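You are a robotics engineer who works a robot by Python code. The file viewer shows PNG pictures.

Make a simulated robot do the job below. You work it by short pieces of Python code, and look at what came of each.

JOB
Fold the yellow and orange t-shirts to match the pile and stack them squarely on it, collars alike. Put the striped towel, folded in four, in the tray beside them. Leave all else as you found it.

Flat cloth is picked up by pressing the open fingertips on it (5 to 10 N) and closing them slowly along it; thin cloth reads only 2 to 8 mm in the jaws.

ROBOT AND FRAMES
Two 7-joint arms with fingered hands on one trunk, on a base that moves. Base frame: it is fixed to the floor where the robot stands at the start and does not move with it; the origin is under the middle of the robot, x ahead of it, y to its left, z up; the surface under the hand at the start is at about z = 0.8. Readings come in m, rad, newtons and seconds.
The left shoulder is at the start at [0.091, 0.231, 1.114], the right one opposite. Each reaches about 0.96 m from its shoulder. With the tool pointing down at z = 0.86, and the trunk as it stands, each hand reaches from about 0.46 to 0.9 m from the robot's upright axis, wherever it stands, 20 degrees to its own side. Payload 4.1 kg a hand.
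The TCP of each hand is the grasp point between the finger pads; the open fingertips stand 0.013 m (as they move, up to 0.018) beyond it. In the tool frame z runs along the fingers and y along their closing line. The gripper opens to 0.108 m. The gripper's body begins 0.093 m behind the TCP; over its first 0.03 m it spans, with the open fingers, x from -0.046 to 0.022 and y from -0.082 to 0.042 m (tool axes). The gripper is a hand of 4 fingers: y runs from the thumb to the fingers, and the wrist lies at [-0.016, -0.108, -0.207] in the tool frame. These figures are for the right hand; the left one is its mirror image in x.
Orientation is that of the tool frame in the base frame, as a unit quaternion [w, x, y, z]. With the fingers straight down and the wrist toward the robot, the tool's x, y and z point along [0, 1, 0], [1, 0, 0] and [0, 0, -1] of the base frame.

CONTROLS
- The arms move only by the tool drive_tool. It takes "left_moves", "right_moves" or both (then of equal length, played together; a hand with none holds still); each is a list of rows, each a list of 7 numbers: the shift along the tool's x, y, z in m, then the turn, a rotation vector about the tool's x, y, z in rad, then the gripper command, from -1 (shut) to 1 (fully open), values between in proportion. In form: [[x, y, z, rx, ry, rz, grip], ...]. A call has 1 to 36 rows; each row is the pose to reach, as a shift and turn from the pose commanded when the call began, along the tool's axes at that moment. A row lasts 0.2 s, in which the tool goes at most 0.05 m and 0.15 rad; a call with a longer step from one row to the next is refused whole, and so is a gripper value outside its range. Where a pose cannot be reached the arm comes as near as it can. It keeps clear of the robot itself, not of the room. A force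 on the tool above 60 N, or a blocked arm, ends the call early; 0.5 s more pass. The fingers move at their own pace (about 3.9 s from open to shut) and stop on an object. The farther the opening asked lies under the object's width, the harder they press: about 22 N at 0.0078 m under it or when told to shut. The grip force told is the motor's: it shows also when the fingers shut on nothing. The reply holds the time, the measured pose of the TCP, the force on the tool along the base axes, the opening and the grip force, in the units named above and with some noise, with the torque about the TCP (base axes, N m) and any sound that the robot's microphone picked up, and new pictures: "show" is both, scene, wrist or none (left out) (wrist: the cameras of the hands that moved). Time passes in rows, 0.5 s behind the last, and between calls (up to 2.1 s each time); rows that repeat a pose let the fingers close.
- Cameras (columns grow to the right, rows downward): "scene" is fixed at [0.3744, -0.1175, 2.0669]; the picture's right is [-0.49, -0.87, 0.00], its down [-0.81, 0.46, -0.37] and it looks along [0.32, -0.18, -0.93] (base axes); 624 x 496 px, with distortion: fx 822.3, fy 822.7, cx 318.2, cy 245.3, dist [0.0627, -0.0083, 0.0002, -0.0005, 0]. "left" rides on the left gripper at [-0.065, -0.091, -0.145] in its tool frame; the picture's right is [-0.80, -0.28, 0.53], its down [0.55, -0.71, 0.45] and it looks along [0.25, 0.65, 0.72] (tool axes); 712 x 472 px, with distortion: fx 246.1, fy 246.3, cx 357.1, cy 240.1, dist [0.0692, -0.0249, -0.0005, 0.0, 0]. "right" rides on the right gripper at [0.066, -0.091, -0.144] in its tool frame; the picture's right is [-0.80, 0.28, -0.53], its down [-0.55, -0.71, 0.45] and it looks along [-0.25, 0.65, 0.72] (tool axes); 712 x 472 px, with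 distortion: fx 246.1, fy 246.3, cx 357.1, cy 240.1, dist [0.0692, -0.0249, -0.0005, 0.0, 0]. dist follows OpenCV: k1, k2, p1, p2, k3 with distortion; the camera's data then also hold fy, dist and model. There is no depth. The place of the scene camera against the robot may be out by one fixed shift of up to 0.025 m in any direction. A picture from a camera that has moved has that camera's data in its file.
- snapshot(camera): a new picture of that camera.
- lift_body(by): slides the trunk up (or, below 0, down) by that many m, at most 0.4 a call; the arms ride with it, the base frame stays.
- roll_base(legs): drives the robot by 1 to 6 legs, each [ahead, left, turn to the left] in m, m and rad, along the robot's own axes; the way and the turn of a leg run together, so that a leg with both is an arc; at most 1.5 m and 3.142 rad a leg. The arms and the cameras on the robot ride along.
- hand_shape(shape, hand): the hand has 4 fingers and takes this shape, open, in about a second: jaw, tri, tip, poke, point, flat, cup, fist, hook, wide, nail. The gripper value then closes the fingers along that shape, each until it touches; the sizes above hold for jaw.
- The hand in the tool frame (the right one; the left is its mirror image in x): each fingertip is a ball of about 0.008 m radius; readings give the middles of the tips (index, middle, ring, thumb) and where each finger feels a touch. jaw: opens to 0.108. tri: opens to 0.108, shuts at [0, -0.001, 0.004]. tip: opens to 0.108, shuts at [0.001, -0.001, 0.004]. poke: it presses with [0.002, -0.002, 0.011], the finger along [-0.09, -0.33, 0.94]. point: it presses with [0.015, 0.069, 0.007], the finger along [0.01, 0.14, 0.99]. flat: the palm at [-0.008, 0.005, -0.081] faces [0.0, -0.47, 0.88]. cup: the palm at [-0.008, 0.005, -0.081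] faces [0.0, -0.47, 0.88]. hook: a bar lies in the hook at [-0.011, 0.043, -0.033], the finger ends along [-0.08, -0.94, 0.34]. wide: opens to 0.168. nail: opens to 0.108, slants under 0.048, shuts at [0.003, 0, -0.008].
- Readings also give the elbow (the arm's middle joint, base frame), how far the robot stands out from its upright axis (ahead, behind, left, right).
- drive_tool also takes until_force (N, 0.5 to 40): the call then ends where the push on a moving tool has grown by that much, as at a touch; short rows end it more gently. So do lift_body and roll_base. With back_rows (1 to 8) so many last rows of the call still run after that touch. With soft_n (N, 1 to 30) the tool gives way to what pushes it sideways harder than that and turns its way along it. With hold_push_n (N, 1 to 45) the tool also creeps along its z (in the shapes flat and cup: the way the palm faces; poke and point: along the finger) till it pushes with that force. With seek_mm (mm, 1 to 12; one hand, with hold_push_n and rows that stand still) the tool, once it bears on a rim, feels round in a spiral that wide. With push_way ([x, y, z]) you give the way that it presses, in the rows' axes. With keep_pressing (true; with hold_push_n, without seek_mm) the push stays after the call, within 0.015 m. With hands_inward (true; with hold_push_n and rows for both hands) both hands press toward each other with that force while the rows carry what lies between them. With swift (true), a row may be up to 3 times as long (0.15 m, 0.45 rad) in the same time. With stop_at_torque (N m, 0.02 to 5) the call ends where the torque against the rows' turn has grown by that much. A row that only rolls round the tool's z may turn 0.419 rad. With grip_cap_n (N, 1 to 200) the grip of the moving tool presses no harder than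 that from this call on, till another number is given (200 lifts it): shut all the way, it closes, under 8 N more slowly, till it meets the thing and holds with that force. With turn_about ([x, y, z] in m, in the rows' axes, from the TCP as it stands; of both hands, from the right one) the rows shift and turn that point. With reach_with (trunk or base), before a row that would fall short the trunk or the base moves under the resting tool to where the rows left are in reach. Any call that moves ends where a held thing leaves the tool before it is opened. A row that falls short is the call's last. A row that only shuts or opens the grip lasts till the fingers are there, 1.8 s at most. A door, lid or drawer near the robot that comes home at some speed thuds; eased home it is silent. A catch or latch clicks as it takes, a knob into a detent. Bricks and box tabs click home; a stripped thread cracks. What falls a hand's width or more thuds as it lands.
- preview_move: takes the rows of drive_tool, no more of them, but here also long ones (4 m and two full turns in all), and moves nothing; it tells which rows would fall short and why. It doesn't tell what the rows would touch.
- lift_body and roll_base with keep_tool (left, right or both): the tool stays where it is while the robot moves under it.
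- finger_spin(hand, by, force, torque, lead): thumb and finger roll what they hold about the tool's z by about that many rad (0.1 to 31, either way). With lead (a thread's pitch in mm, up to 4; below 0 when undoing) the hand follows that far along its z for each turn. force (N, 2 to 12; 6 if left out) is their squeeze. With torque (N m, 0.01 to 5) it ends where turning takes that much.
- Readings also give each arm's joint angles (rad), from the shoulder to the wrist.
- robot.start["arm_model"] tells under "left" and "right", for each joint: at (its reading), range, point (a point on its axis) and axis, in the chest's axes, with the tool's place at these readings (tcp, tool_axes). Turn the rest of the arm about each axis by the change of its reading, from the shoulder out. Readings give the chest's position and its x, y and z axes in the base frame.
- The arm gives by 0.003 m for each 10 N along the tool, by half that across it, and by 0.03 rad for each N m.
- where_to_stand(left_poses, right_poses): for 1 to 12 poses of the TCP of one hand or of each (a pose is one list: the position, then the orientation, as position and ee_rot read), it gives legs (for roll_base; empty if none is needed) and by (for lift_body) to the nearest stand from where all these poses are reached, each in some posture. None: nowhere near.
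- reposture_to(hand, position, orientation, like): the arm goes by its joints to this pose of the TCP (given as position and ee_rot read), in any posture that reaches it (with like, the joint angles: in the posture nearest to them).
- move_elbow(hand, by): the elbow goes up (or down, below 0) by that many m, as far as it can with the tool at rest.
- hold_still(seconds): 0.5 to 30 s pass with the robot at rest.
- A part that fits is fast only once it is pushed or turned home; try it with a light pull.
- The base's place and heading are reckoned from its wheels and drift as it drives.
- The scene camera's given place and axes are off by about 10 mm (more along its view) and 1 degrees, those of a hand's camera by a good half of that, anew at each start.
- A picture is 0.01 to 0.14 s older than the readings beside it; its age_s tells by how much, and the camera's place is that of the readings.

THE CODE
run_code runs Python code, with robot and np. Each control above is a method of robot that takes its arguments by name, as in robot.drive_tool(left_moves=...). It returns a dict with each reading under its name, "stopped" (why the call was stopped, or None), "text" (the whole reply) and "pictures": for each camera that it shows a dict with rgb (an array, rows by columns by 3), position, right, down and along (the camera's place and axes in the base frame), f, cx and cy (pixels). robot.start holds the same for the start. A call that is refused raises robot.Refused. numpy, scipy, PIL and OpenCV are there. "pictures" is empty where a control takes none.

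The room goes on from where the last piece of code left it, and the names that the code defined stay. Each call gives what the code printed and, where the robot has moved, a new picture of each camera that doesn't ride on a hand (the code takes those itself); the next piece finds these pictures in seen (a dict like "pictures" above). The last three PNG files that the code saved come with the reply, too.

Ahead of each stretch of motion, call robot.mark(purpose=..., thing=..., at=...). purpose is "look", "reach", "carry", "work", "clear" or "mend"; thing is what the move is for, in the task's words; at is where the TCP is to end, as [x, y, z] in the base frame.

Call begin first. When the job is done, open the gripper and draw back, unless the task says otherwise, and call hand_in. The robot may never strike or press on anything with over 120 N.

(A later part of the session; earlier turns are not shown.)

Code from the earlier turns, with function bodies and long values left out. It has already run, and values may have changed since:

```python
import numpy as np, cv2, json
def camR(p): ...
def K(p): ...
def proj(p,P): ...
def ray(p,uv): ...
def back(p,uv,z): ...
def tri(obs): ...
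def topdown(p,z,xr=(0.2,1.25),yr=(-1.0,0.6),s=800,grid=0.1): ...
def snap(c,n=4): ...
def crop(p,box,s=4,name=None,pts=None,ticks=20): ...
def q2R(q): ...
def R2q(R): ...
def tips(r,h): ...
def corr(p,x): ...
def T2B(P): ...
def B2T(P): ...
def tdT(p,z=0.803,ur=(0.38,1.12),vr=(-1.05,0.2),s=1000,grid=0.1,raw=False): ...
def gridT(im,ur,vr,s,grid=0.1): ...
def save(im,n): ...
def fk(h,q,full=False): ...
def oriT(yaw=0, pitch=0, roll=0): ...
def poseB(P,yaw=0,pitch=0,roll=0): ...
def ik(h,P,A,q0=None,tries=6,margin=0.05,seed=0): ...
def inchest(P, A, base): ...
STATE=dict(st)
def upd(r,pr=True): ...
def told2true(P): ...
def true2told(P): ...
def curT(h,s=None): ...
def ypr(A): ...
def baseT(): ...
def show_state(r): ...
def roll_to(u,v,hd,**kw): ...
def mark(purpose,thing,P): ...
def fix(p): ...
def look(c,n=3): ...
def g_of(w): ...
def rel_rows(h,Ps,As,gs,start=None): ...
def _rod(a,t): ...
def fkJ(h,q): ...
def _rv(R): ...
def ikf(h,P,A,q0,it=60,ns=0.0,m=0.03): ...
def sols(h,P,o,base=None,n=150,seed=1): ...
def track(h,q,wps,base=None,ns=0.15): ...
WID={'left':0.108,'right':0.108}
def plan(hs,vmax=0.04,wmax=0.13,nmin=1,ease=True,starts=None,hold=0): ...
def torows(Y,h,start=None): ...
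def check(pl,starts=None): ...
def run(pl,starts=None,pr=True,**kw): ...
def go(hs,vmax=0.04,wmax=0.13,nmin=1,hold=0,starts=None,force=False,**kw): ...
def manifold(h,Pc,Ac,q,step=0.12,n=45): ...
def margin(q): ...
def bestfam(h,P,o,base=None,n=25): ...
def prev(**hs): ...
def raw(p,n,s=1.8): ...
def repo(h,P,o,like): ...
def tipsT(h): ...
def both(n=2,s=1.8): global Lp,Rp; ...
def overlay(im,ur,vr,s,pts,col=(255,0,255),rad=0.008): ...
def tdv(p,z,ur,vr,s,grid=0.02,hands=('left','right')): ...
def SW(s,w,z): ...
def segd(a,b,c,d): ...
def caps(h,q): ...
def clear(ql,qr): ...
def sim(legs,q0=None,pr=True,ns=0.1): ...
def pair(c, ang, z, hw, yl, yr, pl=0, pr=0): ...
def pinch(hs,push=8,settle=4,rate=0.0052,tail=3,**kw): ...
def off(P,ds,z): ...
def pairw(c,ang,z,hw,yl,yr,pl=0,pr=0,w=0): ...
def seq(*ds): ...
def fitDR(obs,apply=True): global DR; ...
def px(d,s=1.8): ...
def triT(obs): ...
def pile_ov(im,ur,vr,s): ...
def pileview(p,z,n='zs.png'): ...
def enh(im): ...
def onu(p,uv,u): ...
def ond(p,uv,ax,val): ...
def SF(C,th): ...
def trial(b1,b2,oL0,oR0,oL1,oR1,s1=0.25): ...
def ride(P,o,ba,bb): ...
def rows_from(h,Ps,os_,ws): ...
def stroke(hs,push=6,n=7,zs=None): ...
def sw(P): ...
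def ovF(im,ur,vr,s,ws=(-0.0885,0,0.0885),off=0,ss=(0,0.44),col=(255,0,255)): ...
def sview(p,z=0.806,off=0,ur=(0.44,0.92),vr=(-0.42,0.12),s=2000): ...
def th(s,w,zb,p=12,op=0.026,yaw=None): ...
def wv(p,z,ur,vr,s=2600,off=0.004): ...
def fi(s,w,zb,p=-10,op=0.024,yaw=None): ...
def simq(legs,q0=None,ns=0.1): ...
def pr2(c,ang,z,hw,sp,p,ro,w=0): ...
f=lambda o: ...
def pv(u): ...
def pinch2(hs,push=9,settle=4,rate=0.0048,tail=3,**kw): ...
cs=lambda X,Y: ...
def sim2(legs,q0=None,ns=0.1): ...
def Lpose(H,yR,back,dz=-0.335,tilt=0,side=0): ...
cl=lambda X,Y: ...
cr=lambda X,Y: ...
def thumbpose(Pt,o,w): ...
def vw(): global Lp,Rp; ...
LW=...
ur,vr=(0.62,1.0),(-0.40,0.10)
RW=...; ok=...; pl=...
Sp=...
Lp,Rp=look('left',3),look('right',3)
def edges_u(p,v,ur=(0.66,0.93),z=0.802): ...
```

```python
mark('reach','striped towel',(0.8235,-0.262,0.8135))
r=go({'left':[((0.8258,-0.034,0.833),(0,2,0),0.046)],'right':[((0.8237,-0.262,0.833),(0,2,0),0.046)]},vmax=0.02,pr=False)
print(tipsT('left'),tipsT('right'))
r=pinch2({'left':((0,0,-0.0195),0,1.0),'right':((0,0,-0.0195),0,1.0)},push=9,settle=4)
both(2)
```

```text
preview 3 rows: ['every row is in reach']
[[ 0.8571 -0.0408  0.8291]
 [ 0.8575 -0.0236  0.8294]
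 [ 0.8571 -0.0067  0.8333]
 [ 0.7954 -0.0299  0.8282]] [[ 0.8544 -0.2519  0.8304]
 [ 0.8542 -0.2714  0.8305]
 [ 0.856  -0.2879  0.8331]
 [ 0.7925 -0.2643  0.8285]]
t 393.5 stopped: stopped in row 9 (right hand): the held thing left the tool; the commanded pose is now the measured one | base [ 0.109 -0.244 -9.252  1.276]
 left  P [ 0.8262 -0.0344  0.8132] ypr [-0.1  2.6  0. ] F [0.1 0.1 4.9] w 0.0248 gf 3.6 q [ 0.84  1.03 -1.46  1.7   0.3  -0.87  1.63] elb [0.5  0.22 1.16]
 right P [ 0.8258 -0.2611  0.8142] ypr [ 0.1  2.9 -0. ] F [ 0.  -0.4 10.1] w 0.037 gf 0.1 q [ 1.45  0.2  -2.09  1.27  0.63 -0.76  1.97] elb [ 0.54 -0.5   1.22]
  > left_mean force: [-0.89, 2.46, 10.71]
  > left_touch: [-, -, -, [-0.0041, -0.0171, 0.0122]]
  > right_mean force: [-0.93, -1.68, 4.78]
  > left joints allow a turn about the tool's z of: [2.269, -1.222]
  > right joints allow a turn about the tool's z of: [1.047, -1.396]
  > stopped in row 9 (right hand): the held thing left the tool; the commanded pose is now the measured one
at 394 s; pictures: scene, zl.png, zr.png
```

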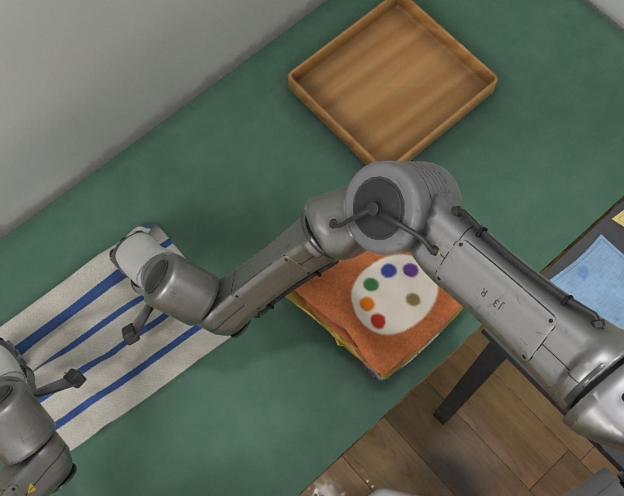

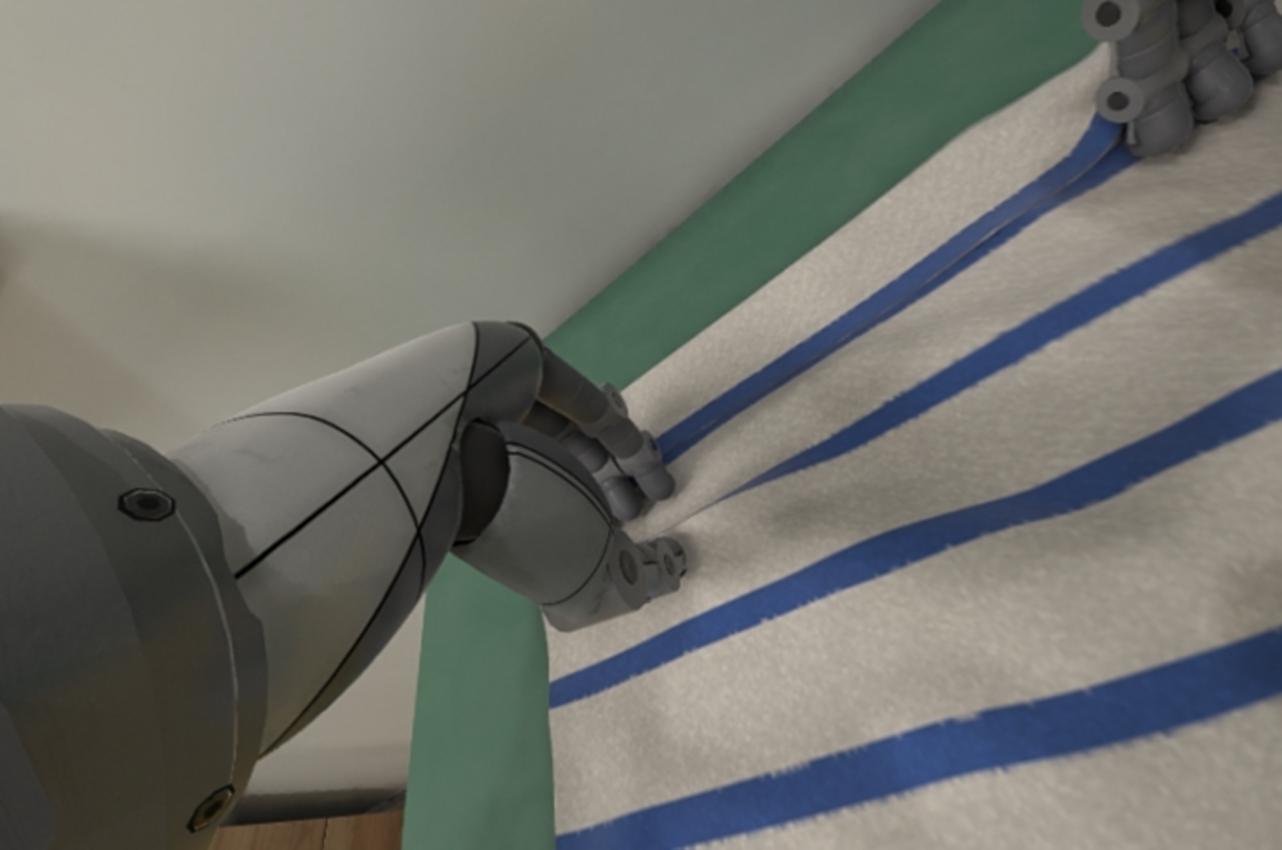

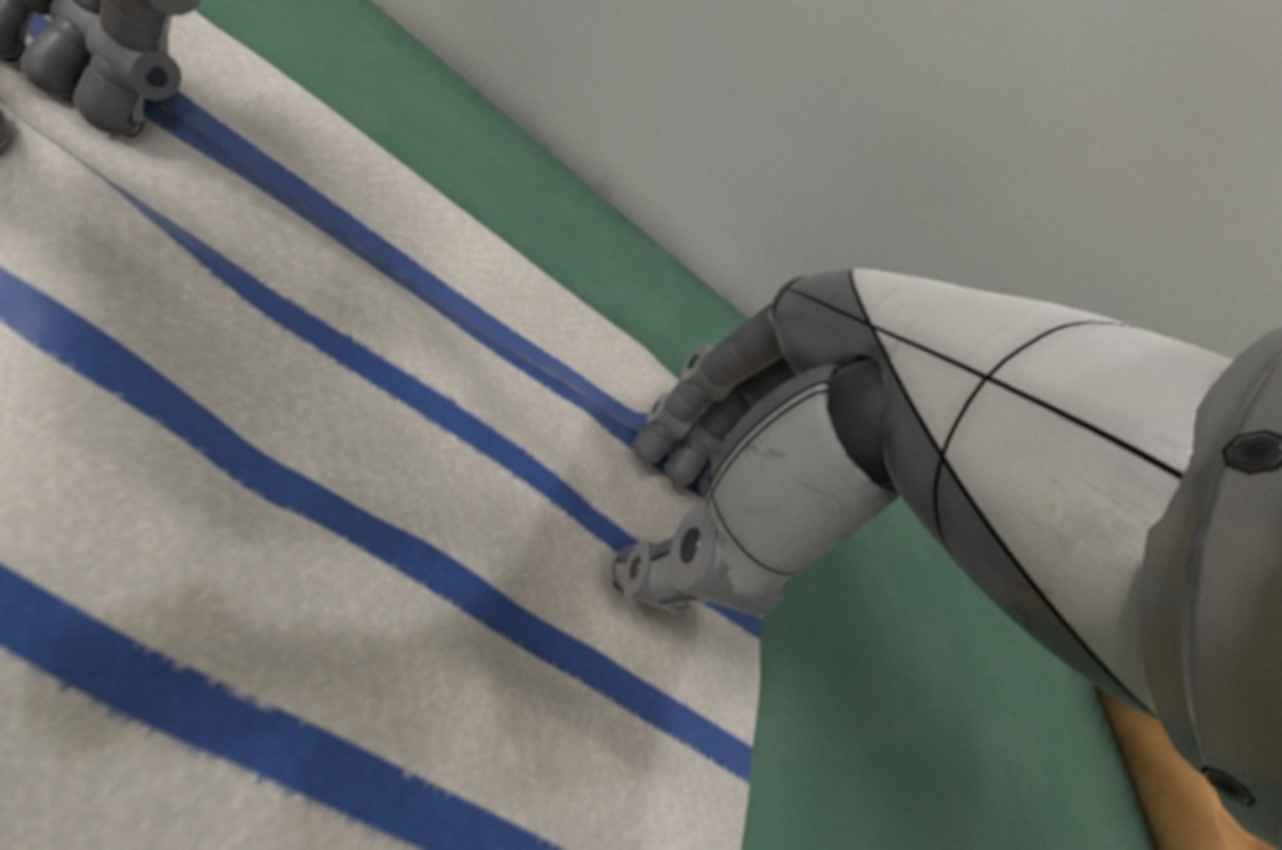

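```python
crop(Rp,(300,200,460,370),5,'a.png')
WID['left']=0.026; WID['right']=0.038
a={}
nc=8
for h in('left','right'):
    w0=WID[h]; rows=[[0,0,0,0,0,0,g_of(w0)]]
    for k in range(nc):
        w=max(0,w0*(1-(k+1)/nc)); w=0 if w<0.004 else w
        rows.append([0,0,0,0,0,0,float(g_of(w))])
    rows+=[[0,0,0,0,0,0,-1]]*3
    a[h+'_moves']=[[float(x) for x in r_] for r_ in rows]; WID[h]=0
r=upd(robot.drive_tool(**a,hold_push_n=9))
both(2)
```

```text
t 399.4 stopped: None | base [ 0.109 -0.244 -9.252  1.276]
 left  P [ 0.826  -0.0348  0.8128] ypr [-0.1  2.7 -0.1] F [-1.2  1.6  9.7] w 0.002 gf 21.5 q [ 0.84  1.03 -1.46  1.7   0.3  -0.87  1.63] elb [0.5  0.22 1.16]
 right P [ 0.8255 -0.2623  0.8113] ypr [-0.1  3.4  0.1] F [-0.5 -0.6 10. ] w 0.0059 gf 21.6 q [ 1.44  0.2  -2.08  1.26  0.62 -0.77  1.97] elb [ 0.54 -0.5   1.21]
  > left_mean force: [-0.82, 1.49, 8.8]
  > right_mean force: [-0.38, -0.41, 8.58]
  > left joints allow a turn about the tool's z of: [2.269, -1.222]
  > right joints allow a turn about the tool's z of: [1.047, -1.396]
at 399 s; pictures: scene, a.png, zl.png, zr.png
```

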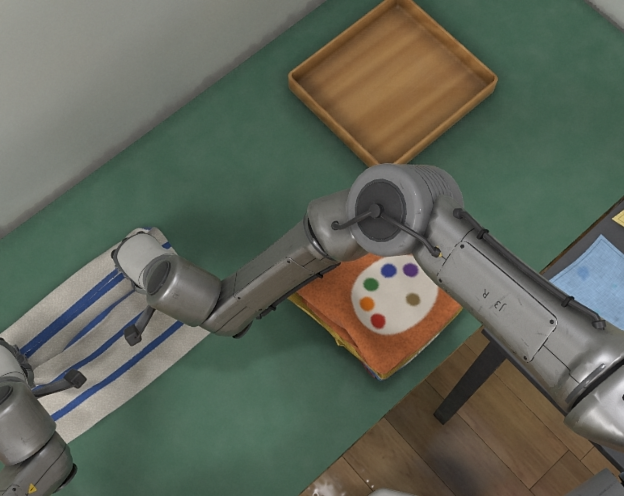

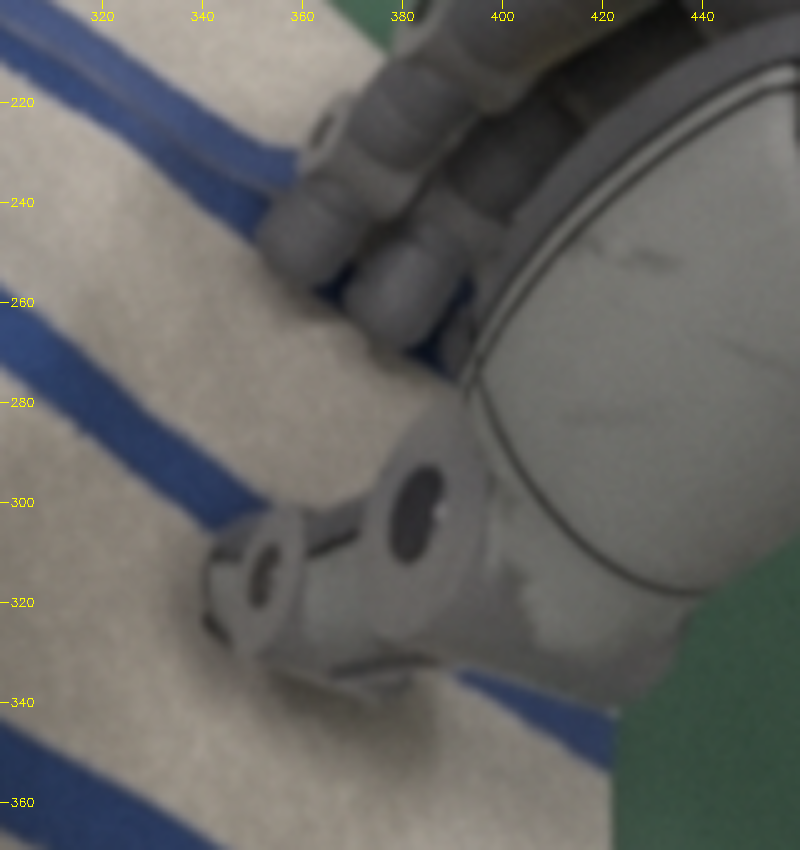

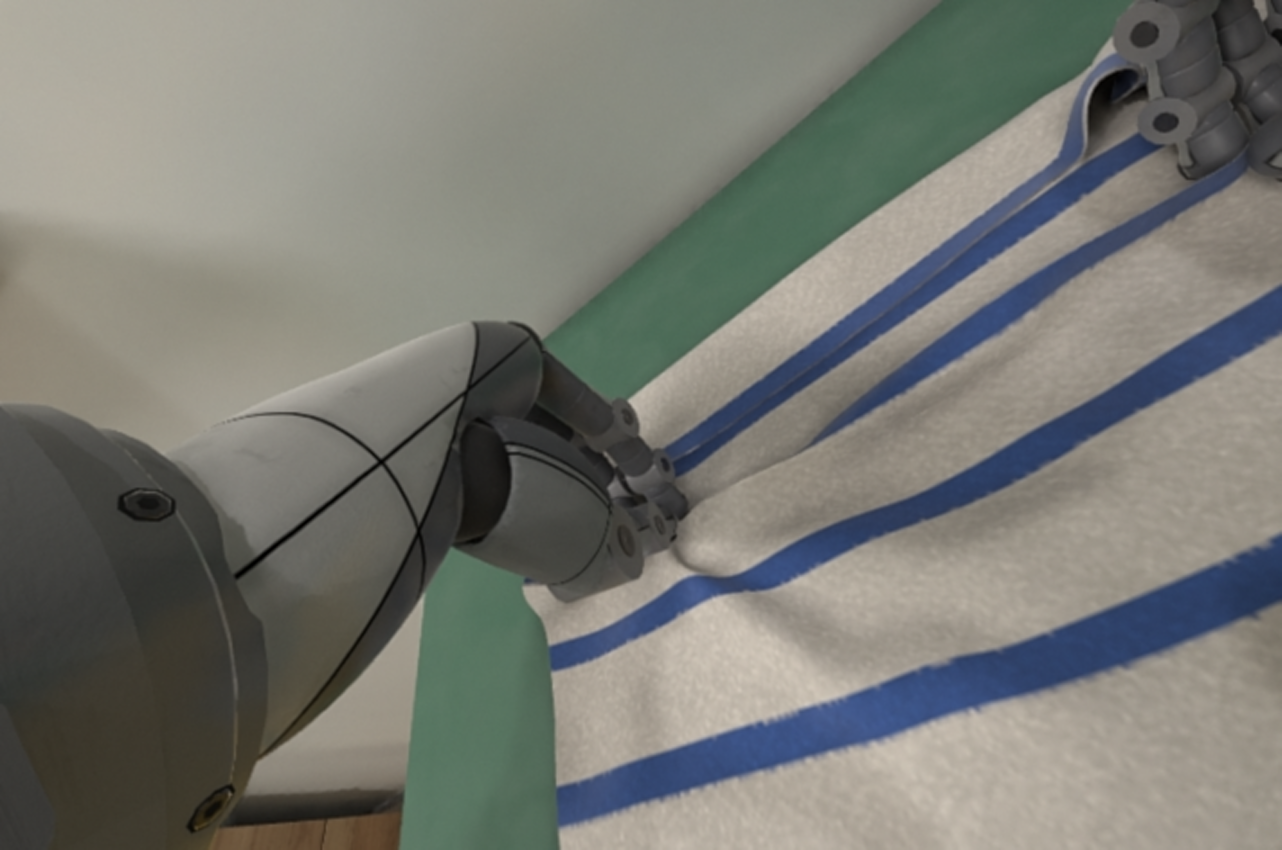

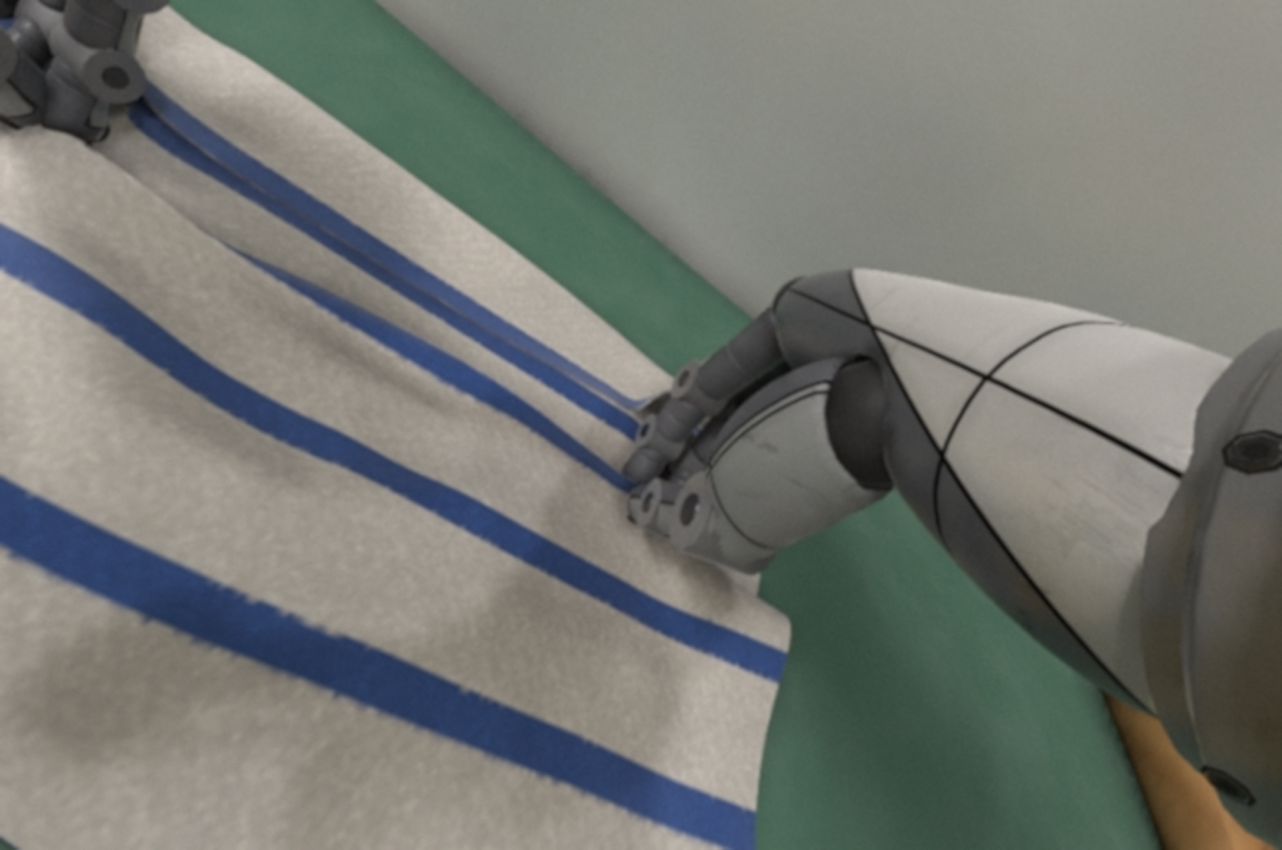

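```python
Lp,Rp=look('left',3),look('right',3)
save(np.hstack([crop(Rp,(300,210,450,370),4),crop(Lp,(290,210,440,370),4)]),'a.png')
save(np.hstack([crop(Rp,(0,0,130,140),4.5),crop(Lp,(582,0,712,140),4.5)]),'b.png')
save(np.hstack([tdv(Lp,0.802,(0.70,0.94),(-0.15,0.06),2800,0.02,('left',)), tdv(Rp,0.802,(0.70,0.94),(-0.36,-0.15),2800,0.02,('right',))]),'c.png')
print(tipsT('left'),tipsT('right')); print(STATE['text'])
```

```text
[[ 0.8331 -0.0451  0.8086]
 [ 0.8343 -0.0246  0.8102]
 [ 0.8302 -0.0076  0.812 ]
 [ 0.8262 -0.0369  0.8127]] [[ 0.8355 -0.2533  0.8086]
 [ 0.833  -0.2719  0.8085]
 [ 0.8314 -0.2889  0.8112]
 [ 0.8222 -0.2599  0.8114]]
t: 399.4
left_position: [0.8083, 0.1501, 0.8128]
left_ee_rot: [0.015, 0.624, 0.781, 0.018]
left_ft_force: [-1.2, 1.6, 9.7]
left_mean force: [-0.82, 1.49, 8.8]
left_wrist_torque: [-0.41, -0.01, 0.05]
left_gripper_width: 0.002
left_finger_force: 21.5
left_shape: jaw
left_fingertips: [[-0.0103, 0.0069, 0.0045], [0.0102, 0.0082, 0.003], [0.0272, 0.0041, 0.001], [-0.0021, 0.0002, 0.0001]]
left_joint angles: [0.84, 1.03, -1.461, 1.695, 0.302, -0.867, 1.632]
left_elbow: [0.441, 0.326, 1.159]
right_position: [0.8585, -0.0718, 0.8113]
right_ee_rot: [0.018, 0.624, 0.781, 0.024]
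right_ft_force: [-0.5, -0.6, 10.0]
right_mean force: [-0.38, -0.41, 8.58]
right_wrist_torque: [0.03, -0.15, -0.11]
right_gripper_width: 0.0059
right_finger_force: 21.6
right_shape: jaw
right_fingertips: [[0.009, 0.0098, 0.0033], [-0.0096, 0.0073, 0.0032], [-0.0266, 0.0059, 0.0004], [0.0024, -0.0033, -0.0003]]
right_joint angles: [1.435, 0.201, -2.082, 1.26, 0.62, -0.766, 1.974]
right_elbow: [0.635, -0.373, 1.211]
left joints allow a turn about the tool's z of: [2.269, -1.222]
right joints allow a turn about the tool's z of: [1.047, -1.396]
trunk travel left (down, up): [-0.783, 0.157]
robot x, y, heading: [0.1558, -0.213, 0.063]
stands out: [0.76, 0.29, 0.6, 0.31]
chest position: [0.1626, -0.2106, 1.2757]
chest axes: [[0.9979, 0.0652, -0.0026], [-0.0652, 0.9979, -0.001], [0.0026, 0.0011, 1.0]]
at 399 s; pictures: a.png, b.png, c.png
```

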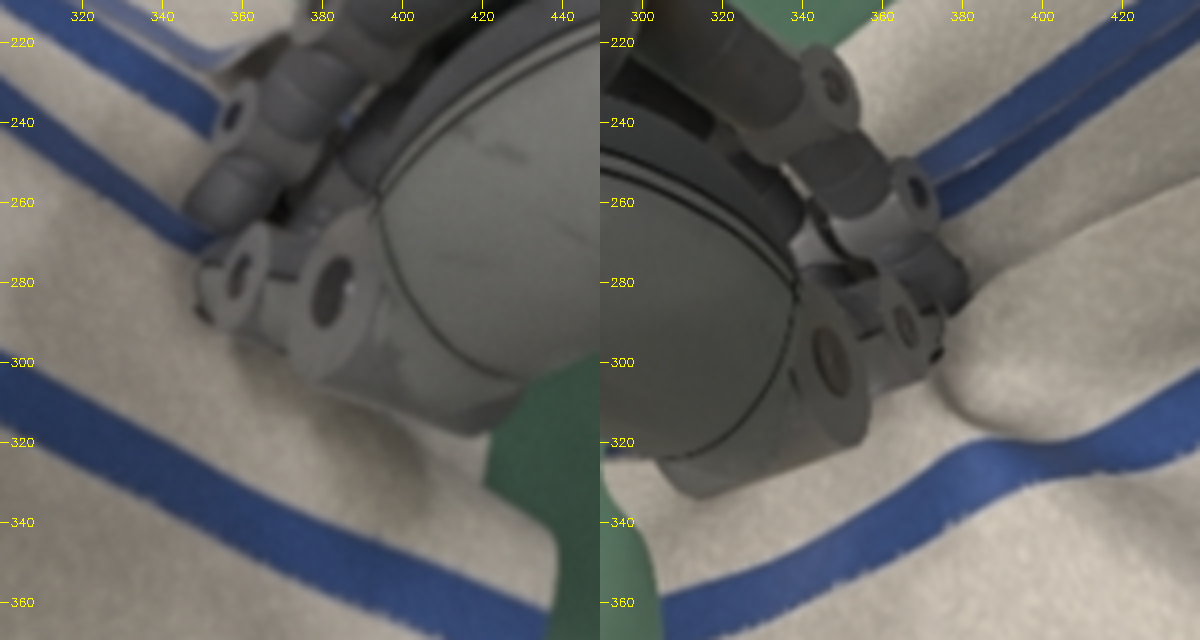

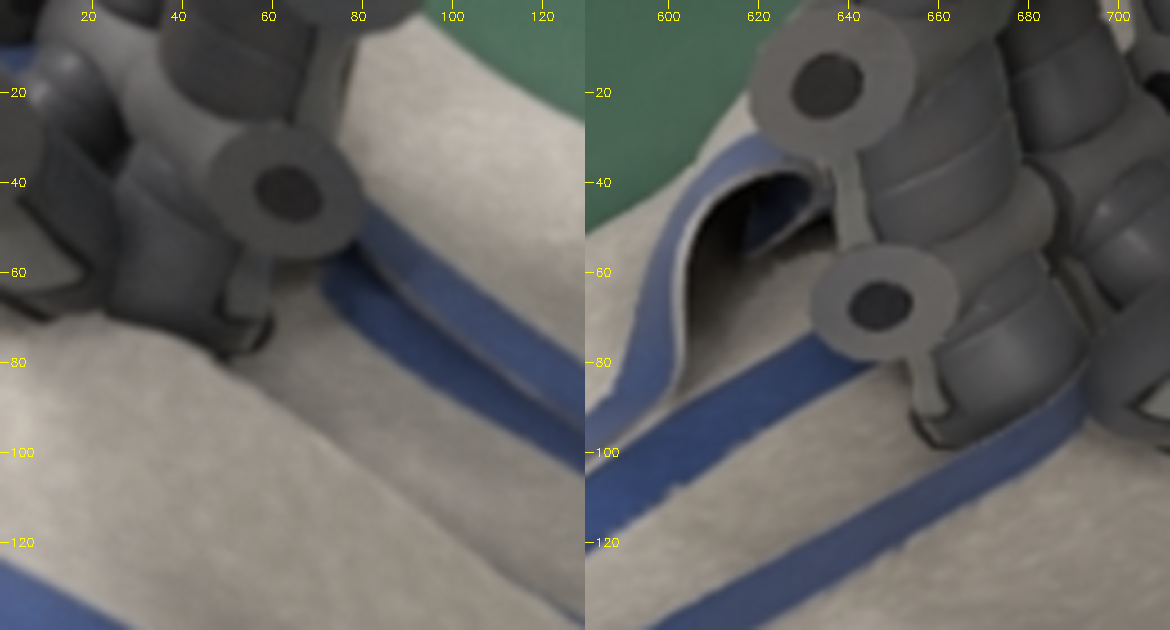

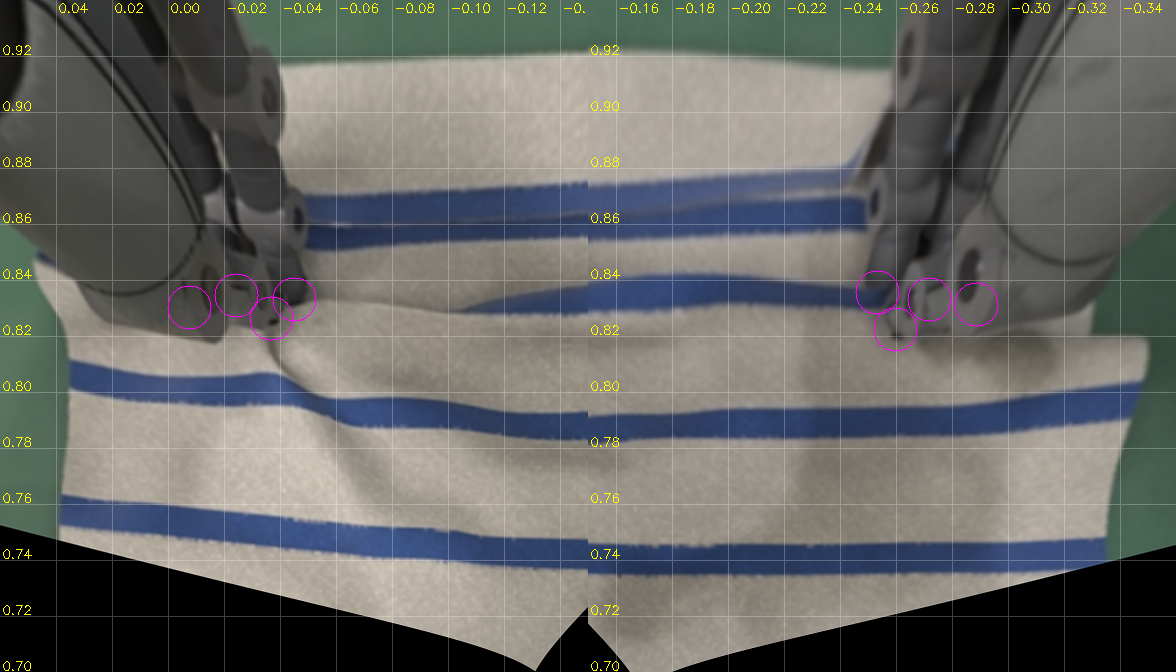

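```python
def unpinch(hs,push=6,n=6):
    """hs: hand->(final opening, anchor)"""
    a={}
    for h,(w1,an) in hs.items():
        A=curT(h)[1]; yh=A[:,1]*[1,1,0]; yh=A.T@(yh/np.linalg.norm(yh)); rows=[]
        for k in range(1,n+1):
            w=0.004+(w1-0.004)*k/n; rows.append([float(x) for x in list(-yh*an*(w-0.004)/2)+[0,0,0,g_of(w)]])
        rows+=rows[-1:]; a[h+'_moves']=rows; WID[h]=w1
    return upd(robot.drive_tool(**a,hold_push_n=push))
mark('mend','striped towel',(0.82,-0.262,0.83))
r=unpinch({'left':(0.036,1),'right':(0.030,1)})
PL,PR=curT('left')[0],curT('right')[0]
r=go({'left':[(PL+[0,0,0.012],(0,2.5,0),0.036),((0.820,-0.034,0.835),(0,2.5,0),0.054)],'right':[(PR+[0,0,0.012],(0,2.5,0),0.030),((0.823,-0.258,0.835),(0,2.5,0),0.054)]},vmax=0.02,hold=1)
Lp,Rp=look('left',3),look('right',3)
save(np.hstack([tdv(Lp,0.802,(0.70,0.94),(-0.15,0.06),2800,0.02,('left',)), tdv(Rp,0.802,(0.70,0.94),(-0.36,-0.15),2800,0.02,('right',))]),'c.png')
raw(Lp,'zl.png'); raw(Rp,'zr.png')
for v in(-0.03,-0.06,-0.1,-0.15,-0.2,-0.235): print(v,'L',edges_u(Lp,v),'R',edges_u(Rp,v))
print(tipsT('left'),tipsT('right'))
```

```text
t 401.3 stopped: None | base [ 0.109 -0.244 -9.252  1.276]
 left  P [ 0.8108 -0.0357  0.8147] ypr [ 0.1  2.4 -0.1] F [ 1.6 -1.6  6.3] w 0.0413 gf 9.5 q [ 0.82  1.05 -1.45  1.75  0.28 -0.9   1.65] elb [0.5  0.23 1.16]
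 right P [ 0.8122 -0.2612  0.815 ] ypr [-0.1  2.9  0.1] F [ 0.1 -0.4  9.2] w 0.0327 gf 0.1 q [ 1.44  0.22 -2.07  1.33  0.61 -0.8   1.99] elb [ 0.54 -0.51  1.22]
  > left_touch: [-, -, -, [-0.0001, -0.039, 0.0128]]
  > right_touch: [-, -, -, [0.0019, -0.0338, 0.0136]]
  > left joints allow a turn about the tool's z of: [2.793, -1.222]
  > right joints allow a turn about the tool's z of: [1.222, -1.571]
preview 7 rows: ['every row is in reach']
t 403.1 stopped: None | base [ 0.109 -0.244 -9.252  1.276]
 left  P [ 0.8189 -0.0325  0.8318] ypr [-0.1  2.6  0. ] F [-0.8 -0.1 -0.5] w 0.0518 gf 0.1 q [ 0.85  1.07 -1.44  1.77  0.32 -0.91  1.62] elb [0.5  0.23 1.17]
 right P [ 0.8221 -0.2584  0.8315] ypr [ 0.1  2.9 -0. ] F [-1.  -0.5  1. ] w 0.0521 gf 0.1 q [ 1.47  0.23 -2.05  1.33  0.64 -0.81  1.96] elb [ 0.54 -0.51  1.23]
  > left joints allow a turn about the tool's z of: [2.793, -1.047]
  > right joints allow a turn about the tool's z of: [1.047, -1.571]
-0.03 L [0.7197 0.7222 0.7602 0.7707 0.8302 0.8402 0.8462 0.8572] R [0.8297 0.8392 0.8452 0.8562]
-0.06 L [0.7122 0.7197 0.7572 0.7672 0.8302 0.8402 0.8467 0.8577] R [0.8292 0.8387 0.8457 0.8567]
-0.1 L [0.7062 0.7172 0.7542 0.7652 0.8332 0.8432 0.8472 0.8582] R [0.7532 0.7637 0.8322 0.8417 0.8462 0.8572]
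-0.15 L [0.7092 0.7137 0.7507 0.7612 0.7967 0.8042 0.8367 0.8472 0.8492 0.8597] R [0.7017 0.7127 0.7492 0.7597 0.7962 0.8027 0.8352 0.8457 0.8482 0.8582]
-0.2 L [0.7967 0.8067 0.8392 0.8512 0.8537 0.8617] R [0.7012 0.7102 0.7472 0.7577 0.7952 0.8057 0.8377 0.8497 0.8522 0.8607]
-0.235 L [0.7952 0.8052 0.8407 0.8522 0.8577 0.8647] R [0.7462 0.7562 0.7942 0.8042 0.8392 0.8507 0.8567 0.8622]
[[ 0.8537 -0.0411  0.8288]
 [ 0.8531 -0.0217  0.829 ]
 [ 0.8541 -0.0045  0.8325]
 [ 0.7841 -0.0288  0.8267]] [[ 0.8567 -0.2494  0.8295]
 [ 0.8574 -0.2683  0.8295]
 [ 0.8566 -0.2847  0.8329]
 [ 0.7875 -0.2613  0.8262]]
at 403 s; pictures: scene, c.png, zl.png, zr.png
```

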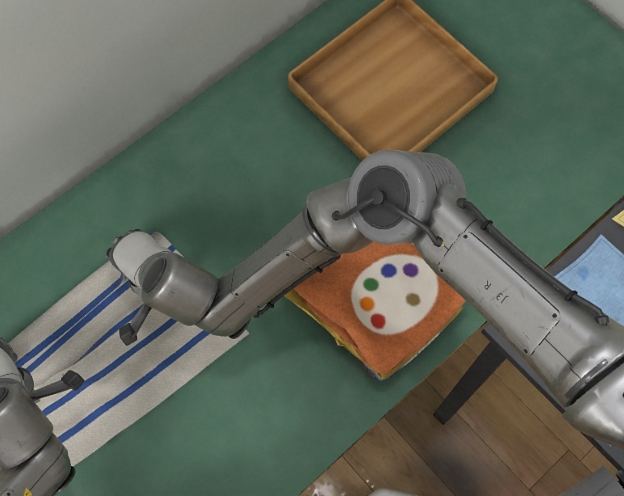

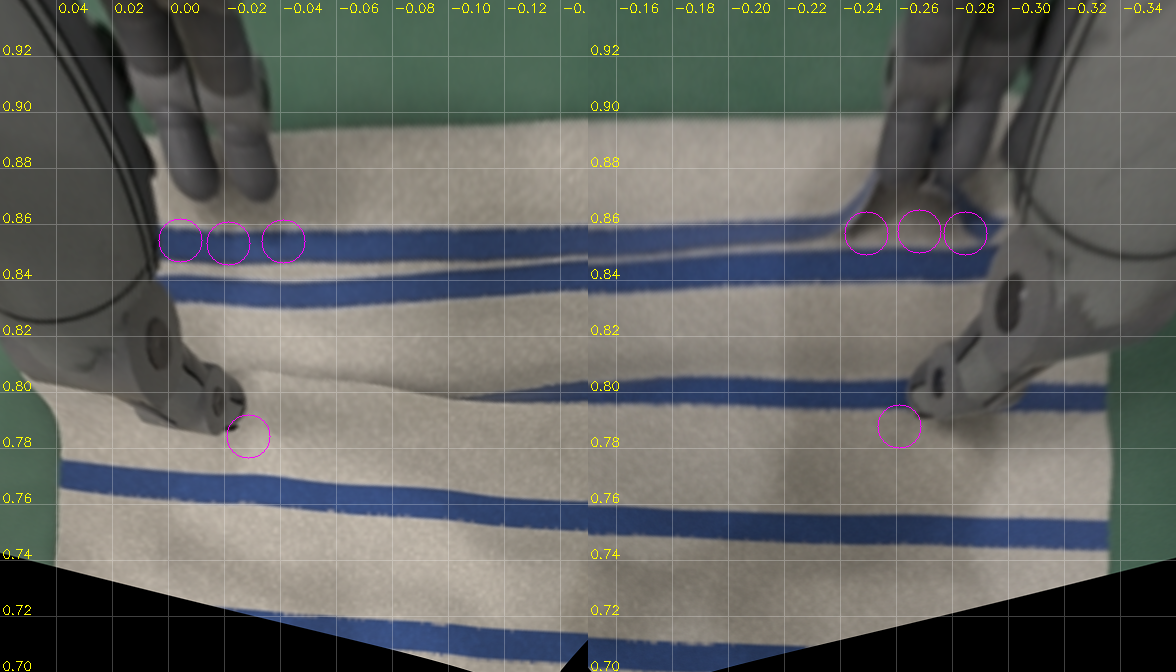

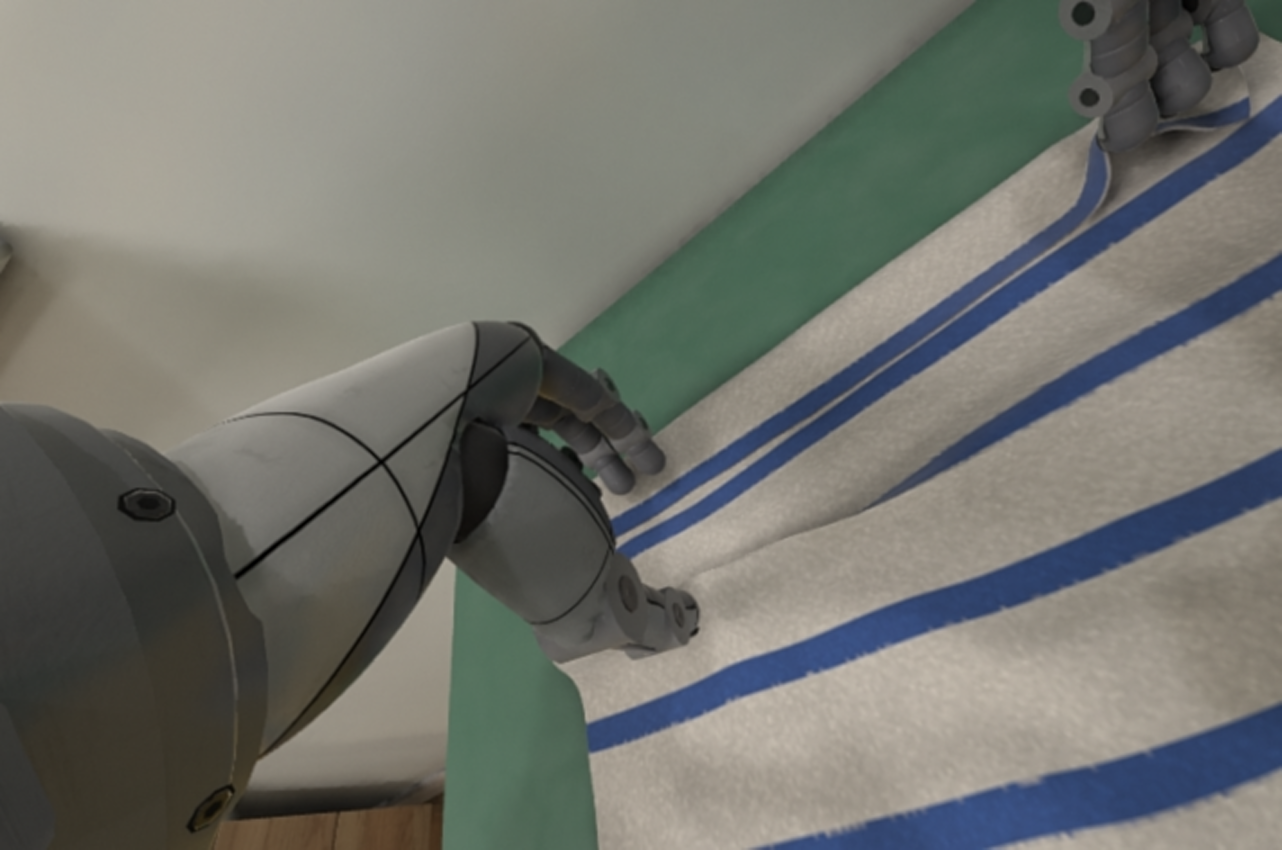

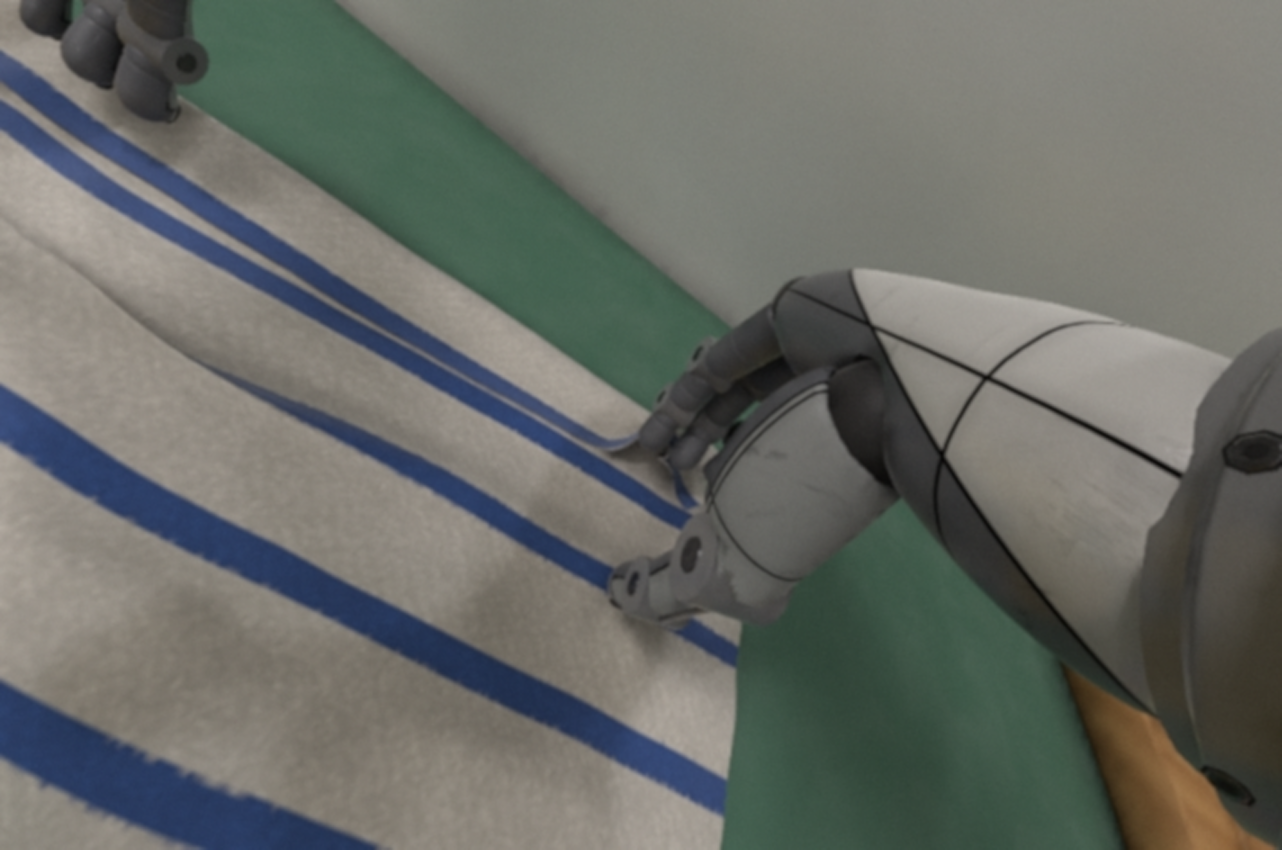

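```python
r=go({'left':[((0.8045,-0.034,0.829),(0,0.9,0),0.042)],'right':[((0.8035,-0.260,0.829),(0,0.6,0),0.050)]},vmax=0.02,hold=1,pr=False)
TL,TR=tipsT('left'),tipsT('right'); print(TL,TR)
dl=0.8048-(TL[3,0]+TL[:2,0].mean())/2; dr=0.8037-(TR[3,0]+TR[:2,0].mean())/2; print(dl,dr)
a={}
for h,d in(('left',dl),('right',dr)):
    P,A=curT(h); D=A.T@np.array([d,0,0.8135-P[2]]); g=g_of(WID[h])
    a[h+'_moves']=[[float(x) for x in list(D*t)+[0,0,0,g]] for t in(0.5,1,1,1,1,1)]
r=upd(robot.drive_tool(**a,hold_push_n=9.5))
Lp,Rp=look('left',2),look('right',2)
save(np.hstack([tdv(Lp,0.802,(0.70,0.94),(-0.15,0.06),2800,0.02,('left',)), tdv(Rp,0.802,(0.70,0.94),(-0.36,-0.15),2800,0.02,('right',))]),'c.png')
print(tipsT('left'),tipsT('right'))
```

```text
preview 4 rows: ['every row is in reach']
[[ 0.8323 -0.0428  0.8262]
 [ 0.8341 -0.0246  0.8253]
 [ 0.8346 -0.0067  0.8289]
 [ 0.7768 -0.0317  0.8252]] [[ 0.8369 -0.2514  0.8248]
 [ 0.8366 -0.2698  0.8261]
 [ 0.8367 -0.2876  0.8289]
 [ 0.77   -0.2637  0.8266]]
-0.00020167544555105277 0.0003301446601687852
t 406.1 stopped: None | base [ 0.109 -0.244 -9.252  1.276]
 left  P [ 0.8046 -0.0343  0.8141] ypr [-0.2  0.8  0.1] F [-0.9  0.8 10.5] w 0.0422 gf 0.1 q [ 0.82  1.05 -1.44  1.76  0.33 -0.91  1.61] elb [0.49 0.23 1.16]
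 right P [ 0.804  -0.2596  0.813 ] ypr [ 0.1  0.5 -0.1] F [-2.1  0.2 10.3] w 0.0505 gf 0.0 q [ 1.45  0.22 -2.07  1.34  0.66 -0.8   1.95] elb [ 0.54 -0.51  1.22]
  > left_mean force: [-1.27, 1.47, 13.25]
  > right_mean force: [-1.36, -0.2, 8.87]
  > left joints allow a turn about the tool's z of: [2.618, -1.047]
  > right joints allow a turn about the tool's z of: [1.047, -1.571]
[[ 0.832  -0.0432  0.8111]
 [ 0.8338 -0.025   0.8102]
 [ 0.8344 -0.0071  0.8138]
 [ 0.776  -0.0318  0.8102]] [[ 0.836  -0.2512  0.8085]
 [ 0.8363 -0.2696  0.8082]
 [ 0.8369 -0.2872  0.8124]
 [ 0.7701 -0.2624  0.8099]]
at 406 s; pictures: scene, c.png
```

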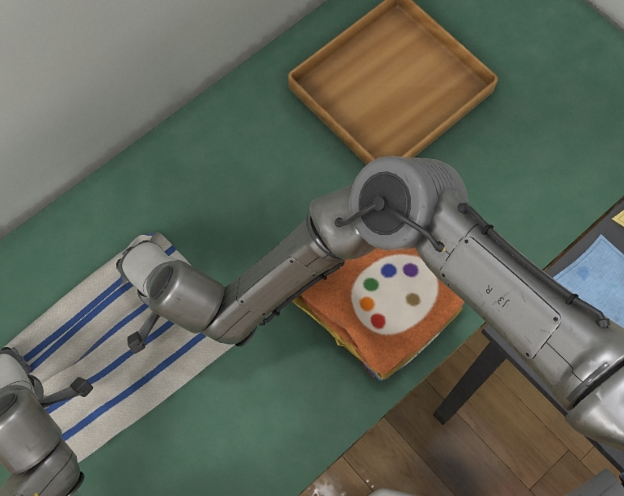

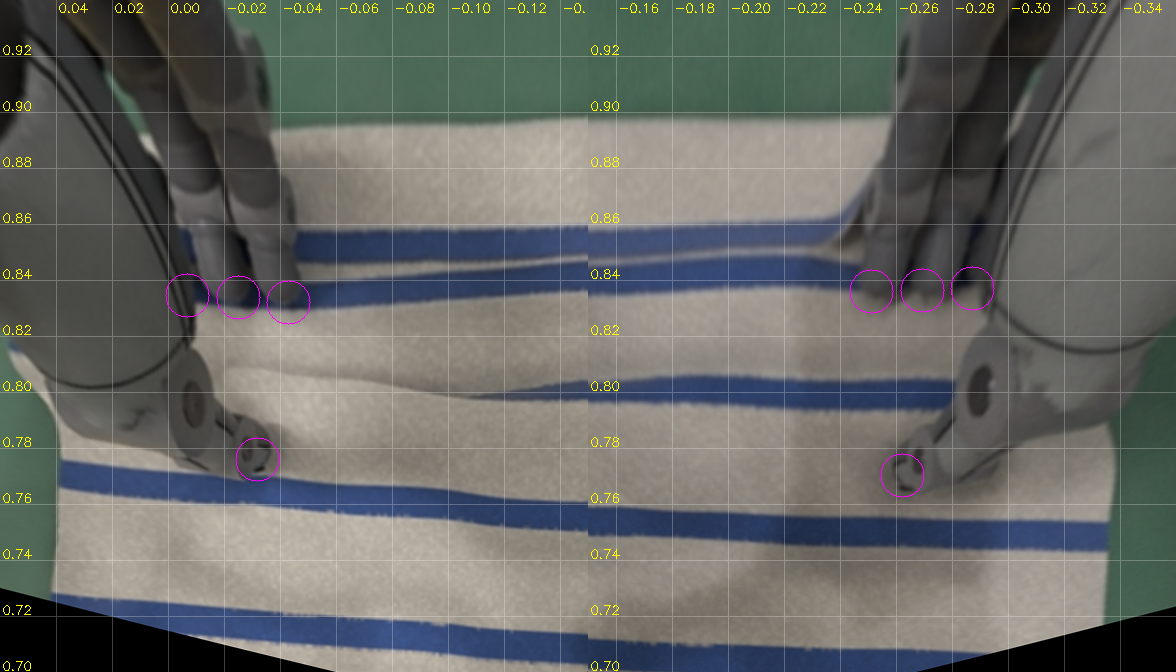

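```python
r=pinch2({'left':((0,0,0),1,0.6),'right':((0,0,0),1,1.3)},push=9.5,settle=1,rate=0.0045)
Lp,Rp=look('left',3),look('right',3)
save(np.hstack([crop(Rp,(300,210,450,370),4),crop(Lp,(290,210,440,370),4)]),'a.png')
save(np.hstack([crop(Rp,(0,0,130,140),4.5),crop(Lp,(582,0,712,140),4.5)]),'b.png')
save(np.hstack([tdv(Lp,0.802,(0.70,0.94),(-0.15,0.06),2800,0.02,('left',)), tdv(Rp,0.802,(0.70,0.94),(-0.36,-0.15),2800,0.02,('right',))]),'c.png')
```

```text
t 410.2 stopped: None | base [ 0.109 -0.244 -9.252  1.276]
 left  P [ 0.824  -0.0338  0.8129] ypr [-0.1  2.   0. ] F [-2.8  2.3  9.8] w 0.0069 gf 22.2 q [ 0.82  1.03 -1.43  1.7   0.33 -0.88  1.59] elb [0.5  0.22 1.16]
 right P [ 0.8271 -0.2599  0.8118] ypr [ 0.1  2.  -0.1] F [-2.2 -1.6  9. ] w 0.0063 gf 22.3 q [ 1.43  0.19 -2.06  1.24  0.67 -0.76  1.91] elb [ 0.54 -0.5   1.21]
  > left_mean force: [-2.92, 1.9, 9.73]
  > right_mean force: [-2.14, -1.63, 10.1]
  > left joints allow a turn about the tool's z of: [2.269, -1.047]
  > right joints allow a turn about the tool's z of: [1.047, -1.396]
at 410 s; pictures: scene, a.png, b.png, c.png
```

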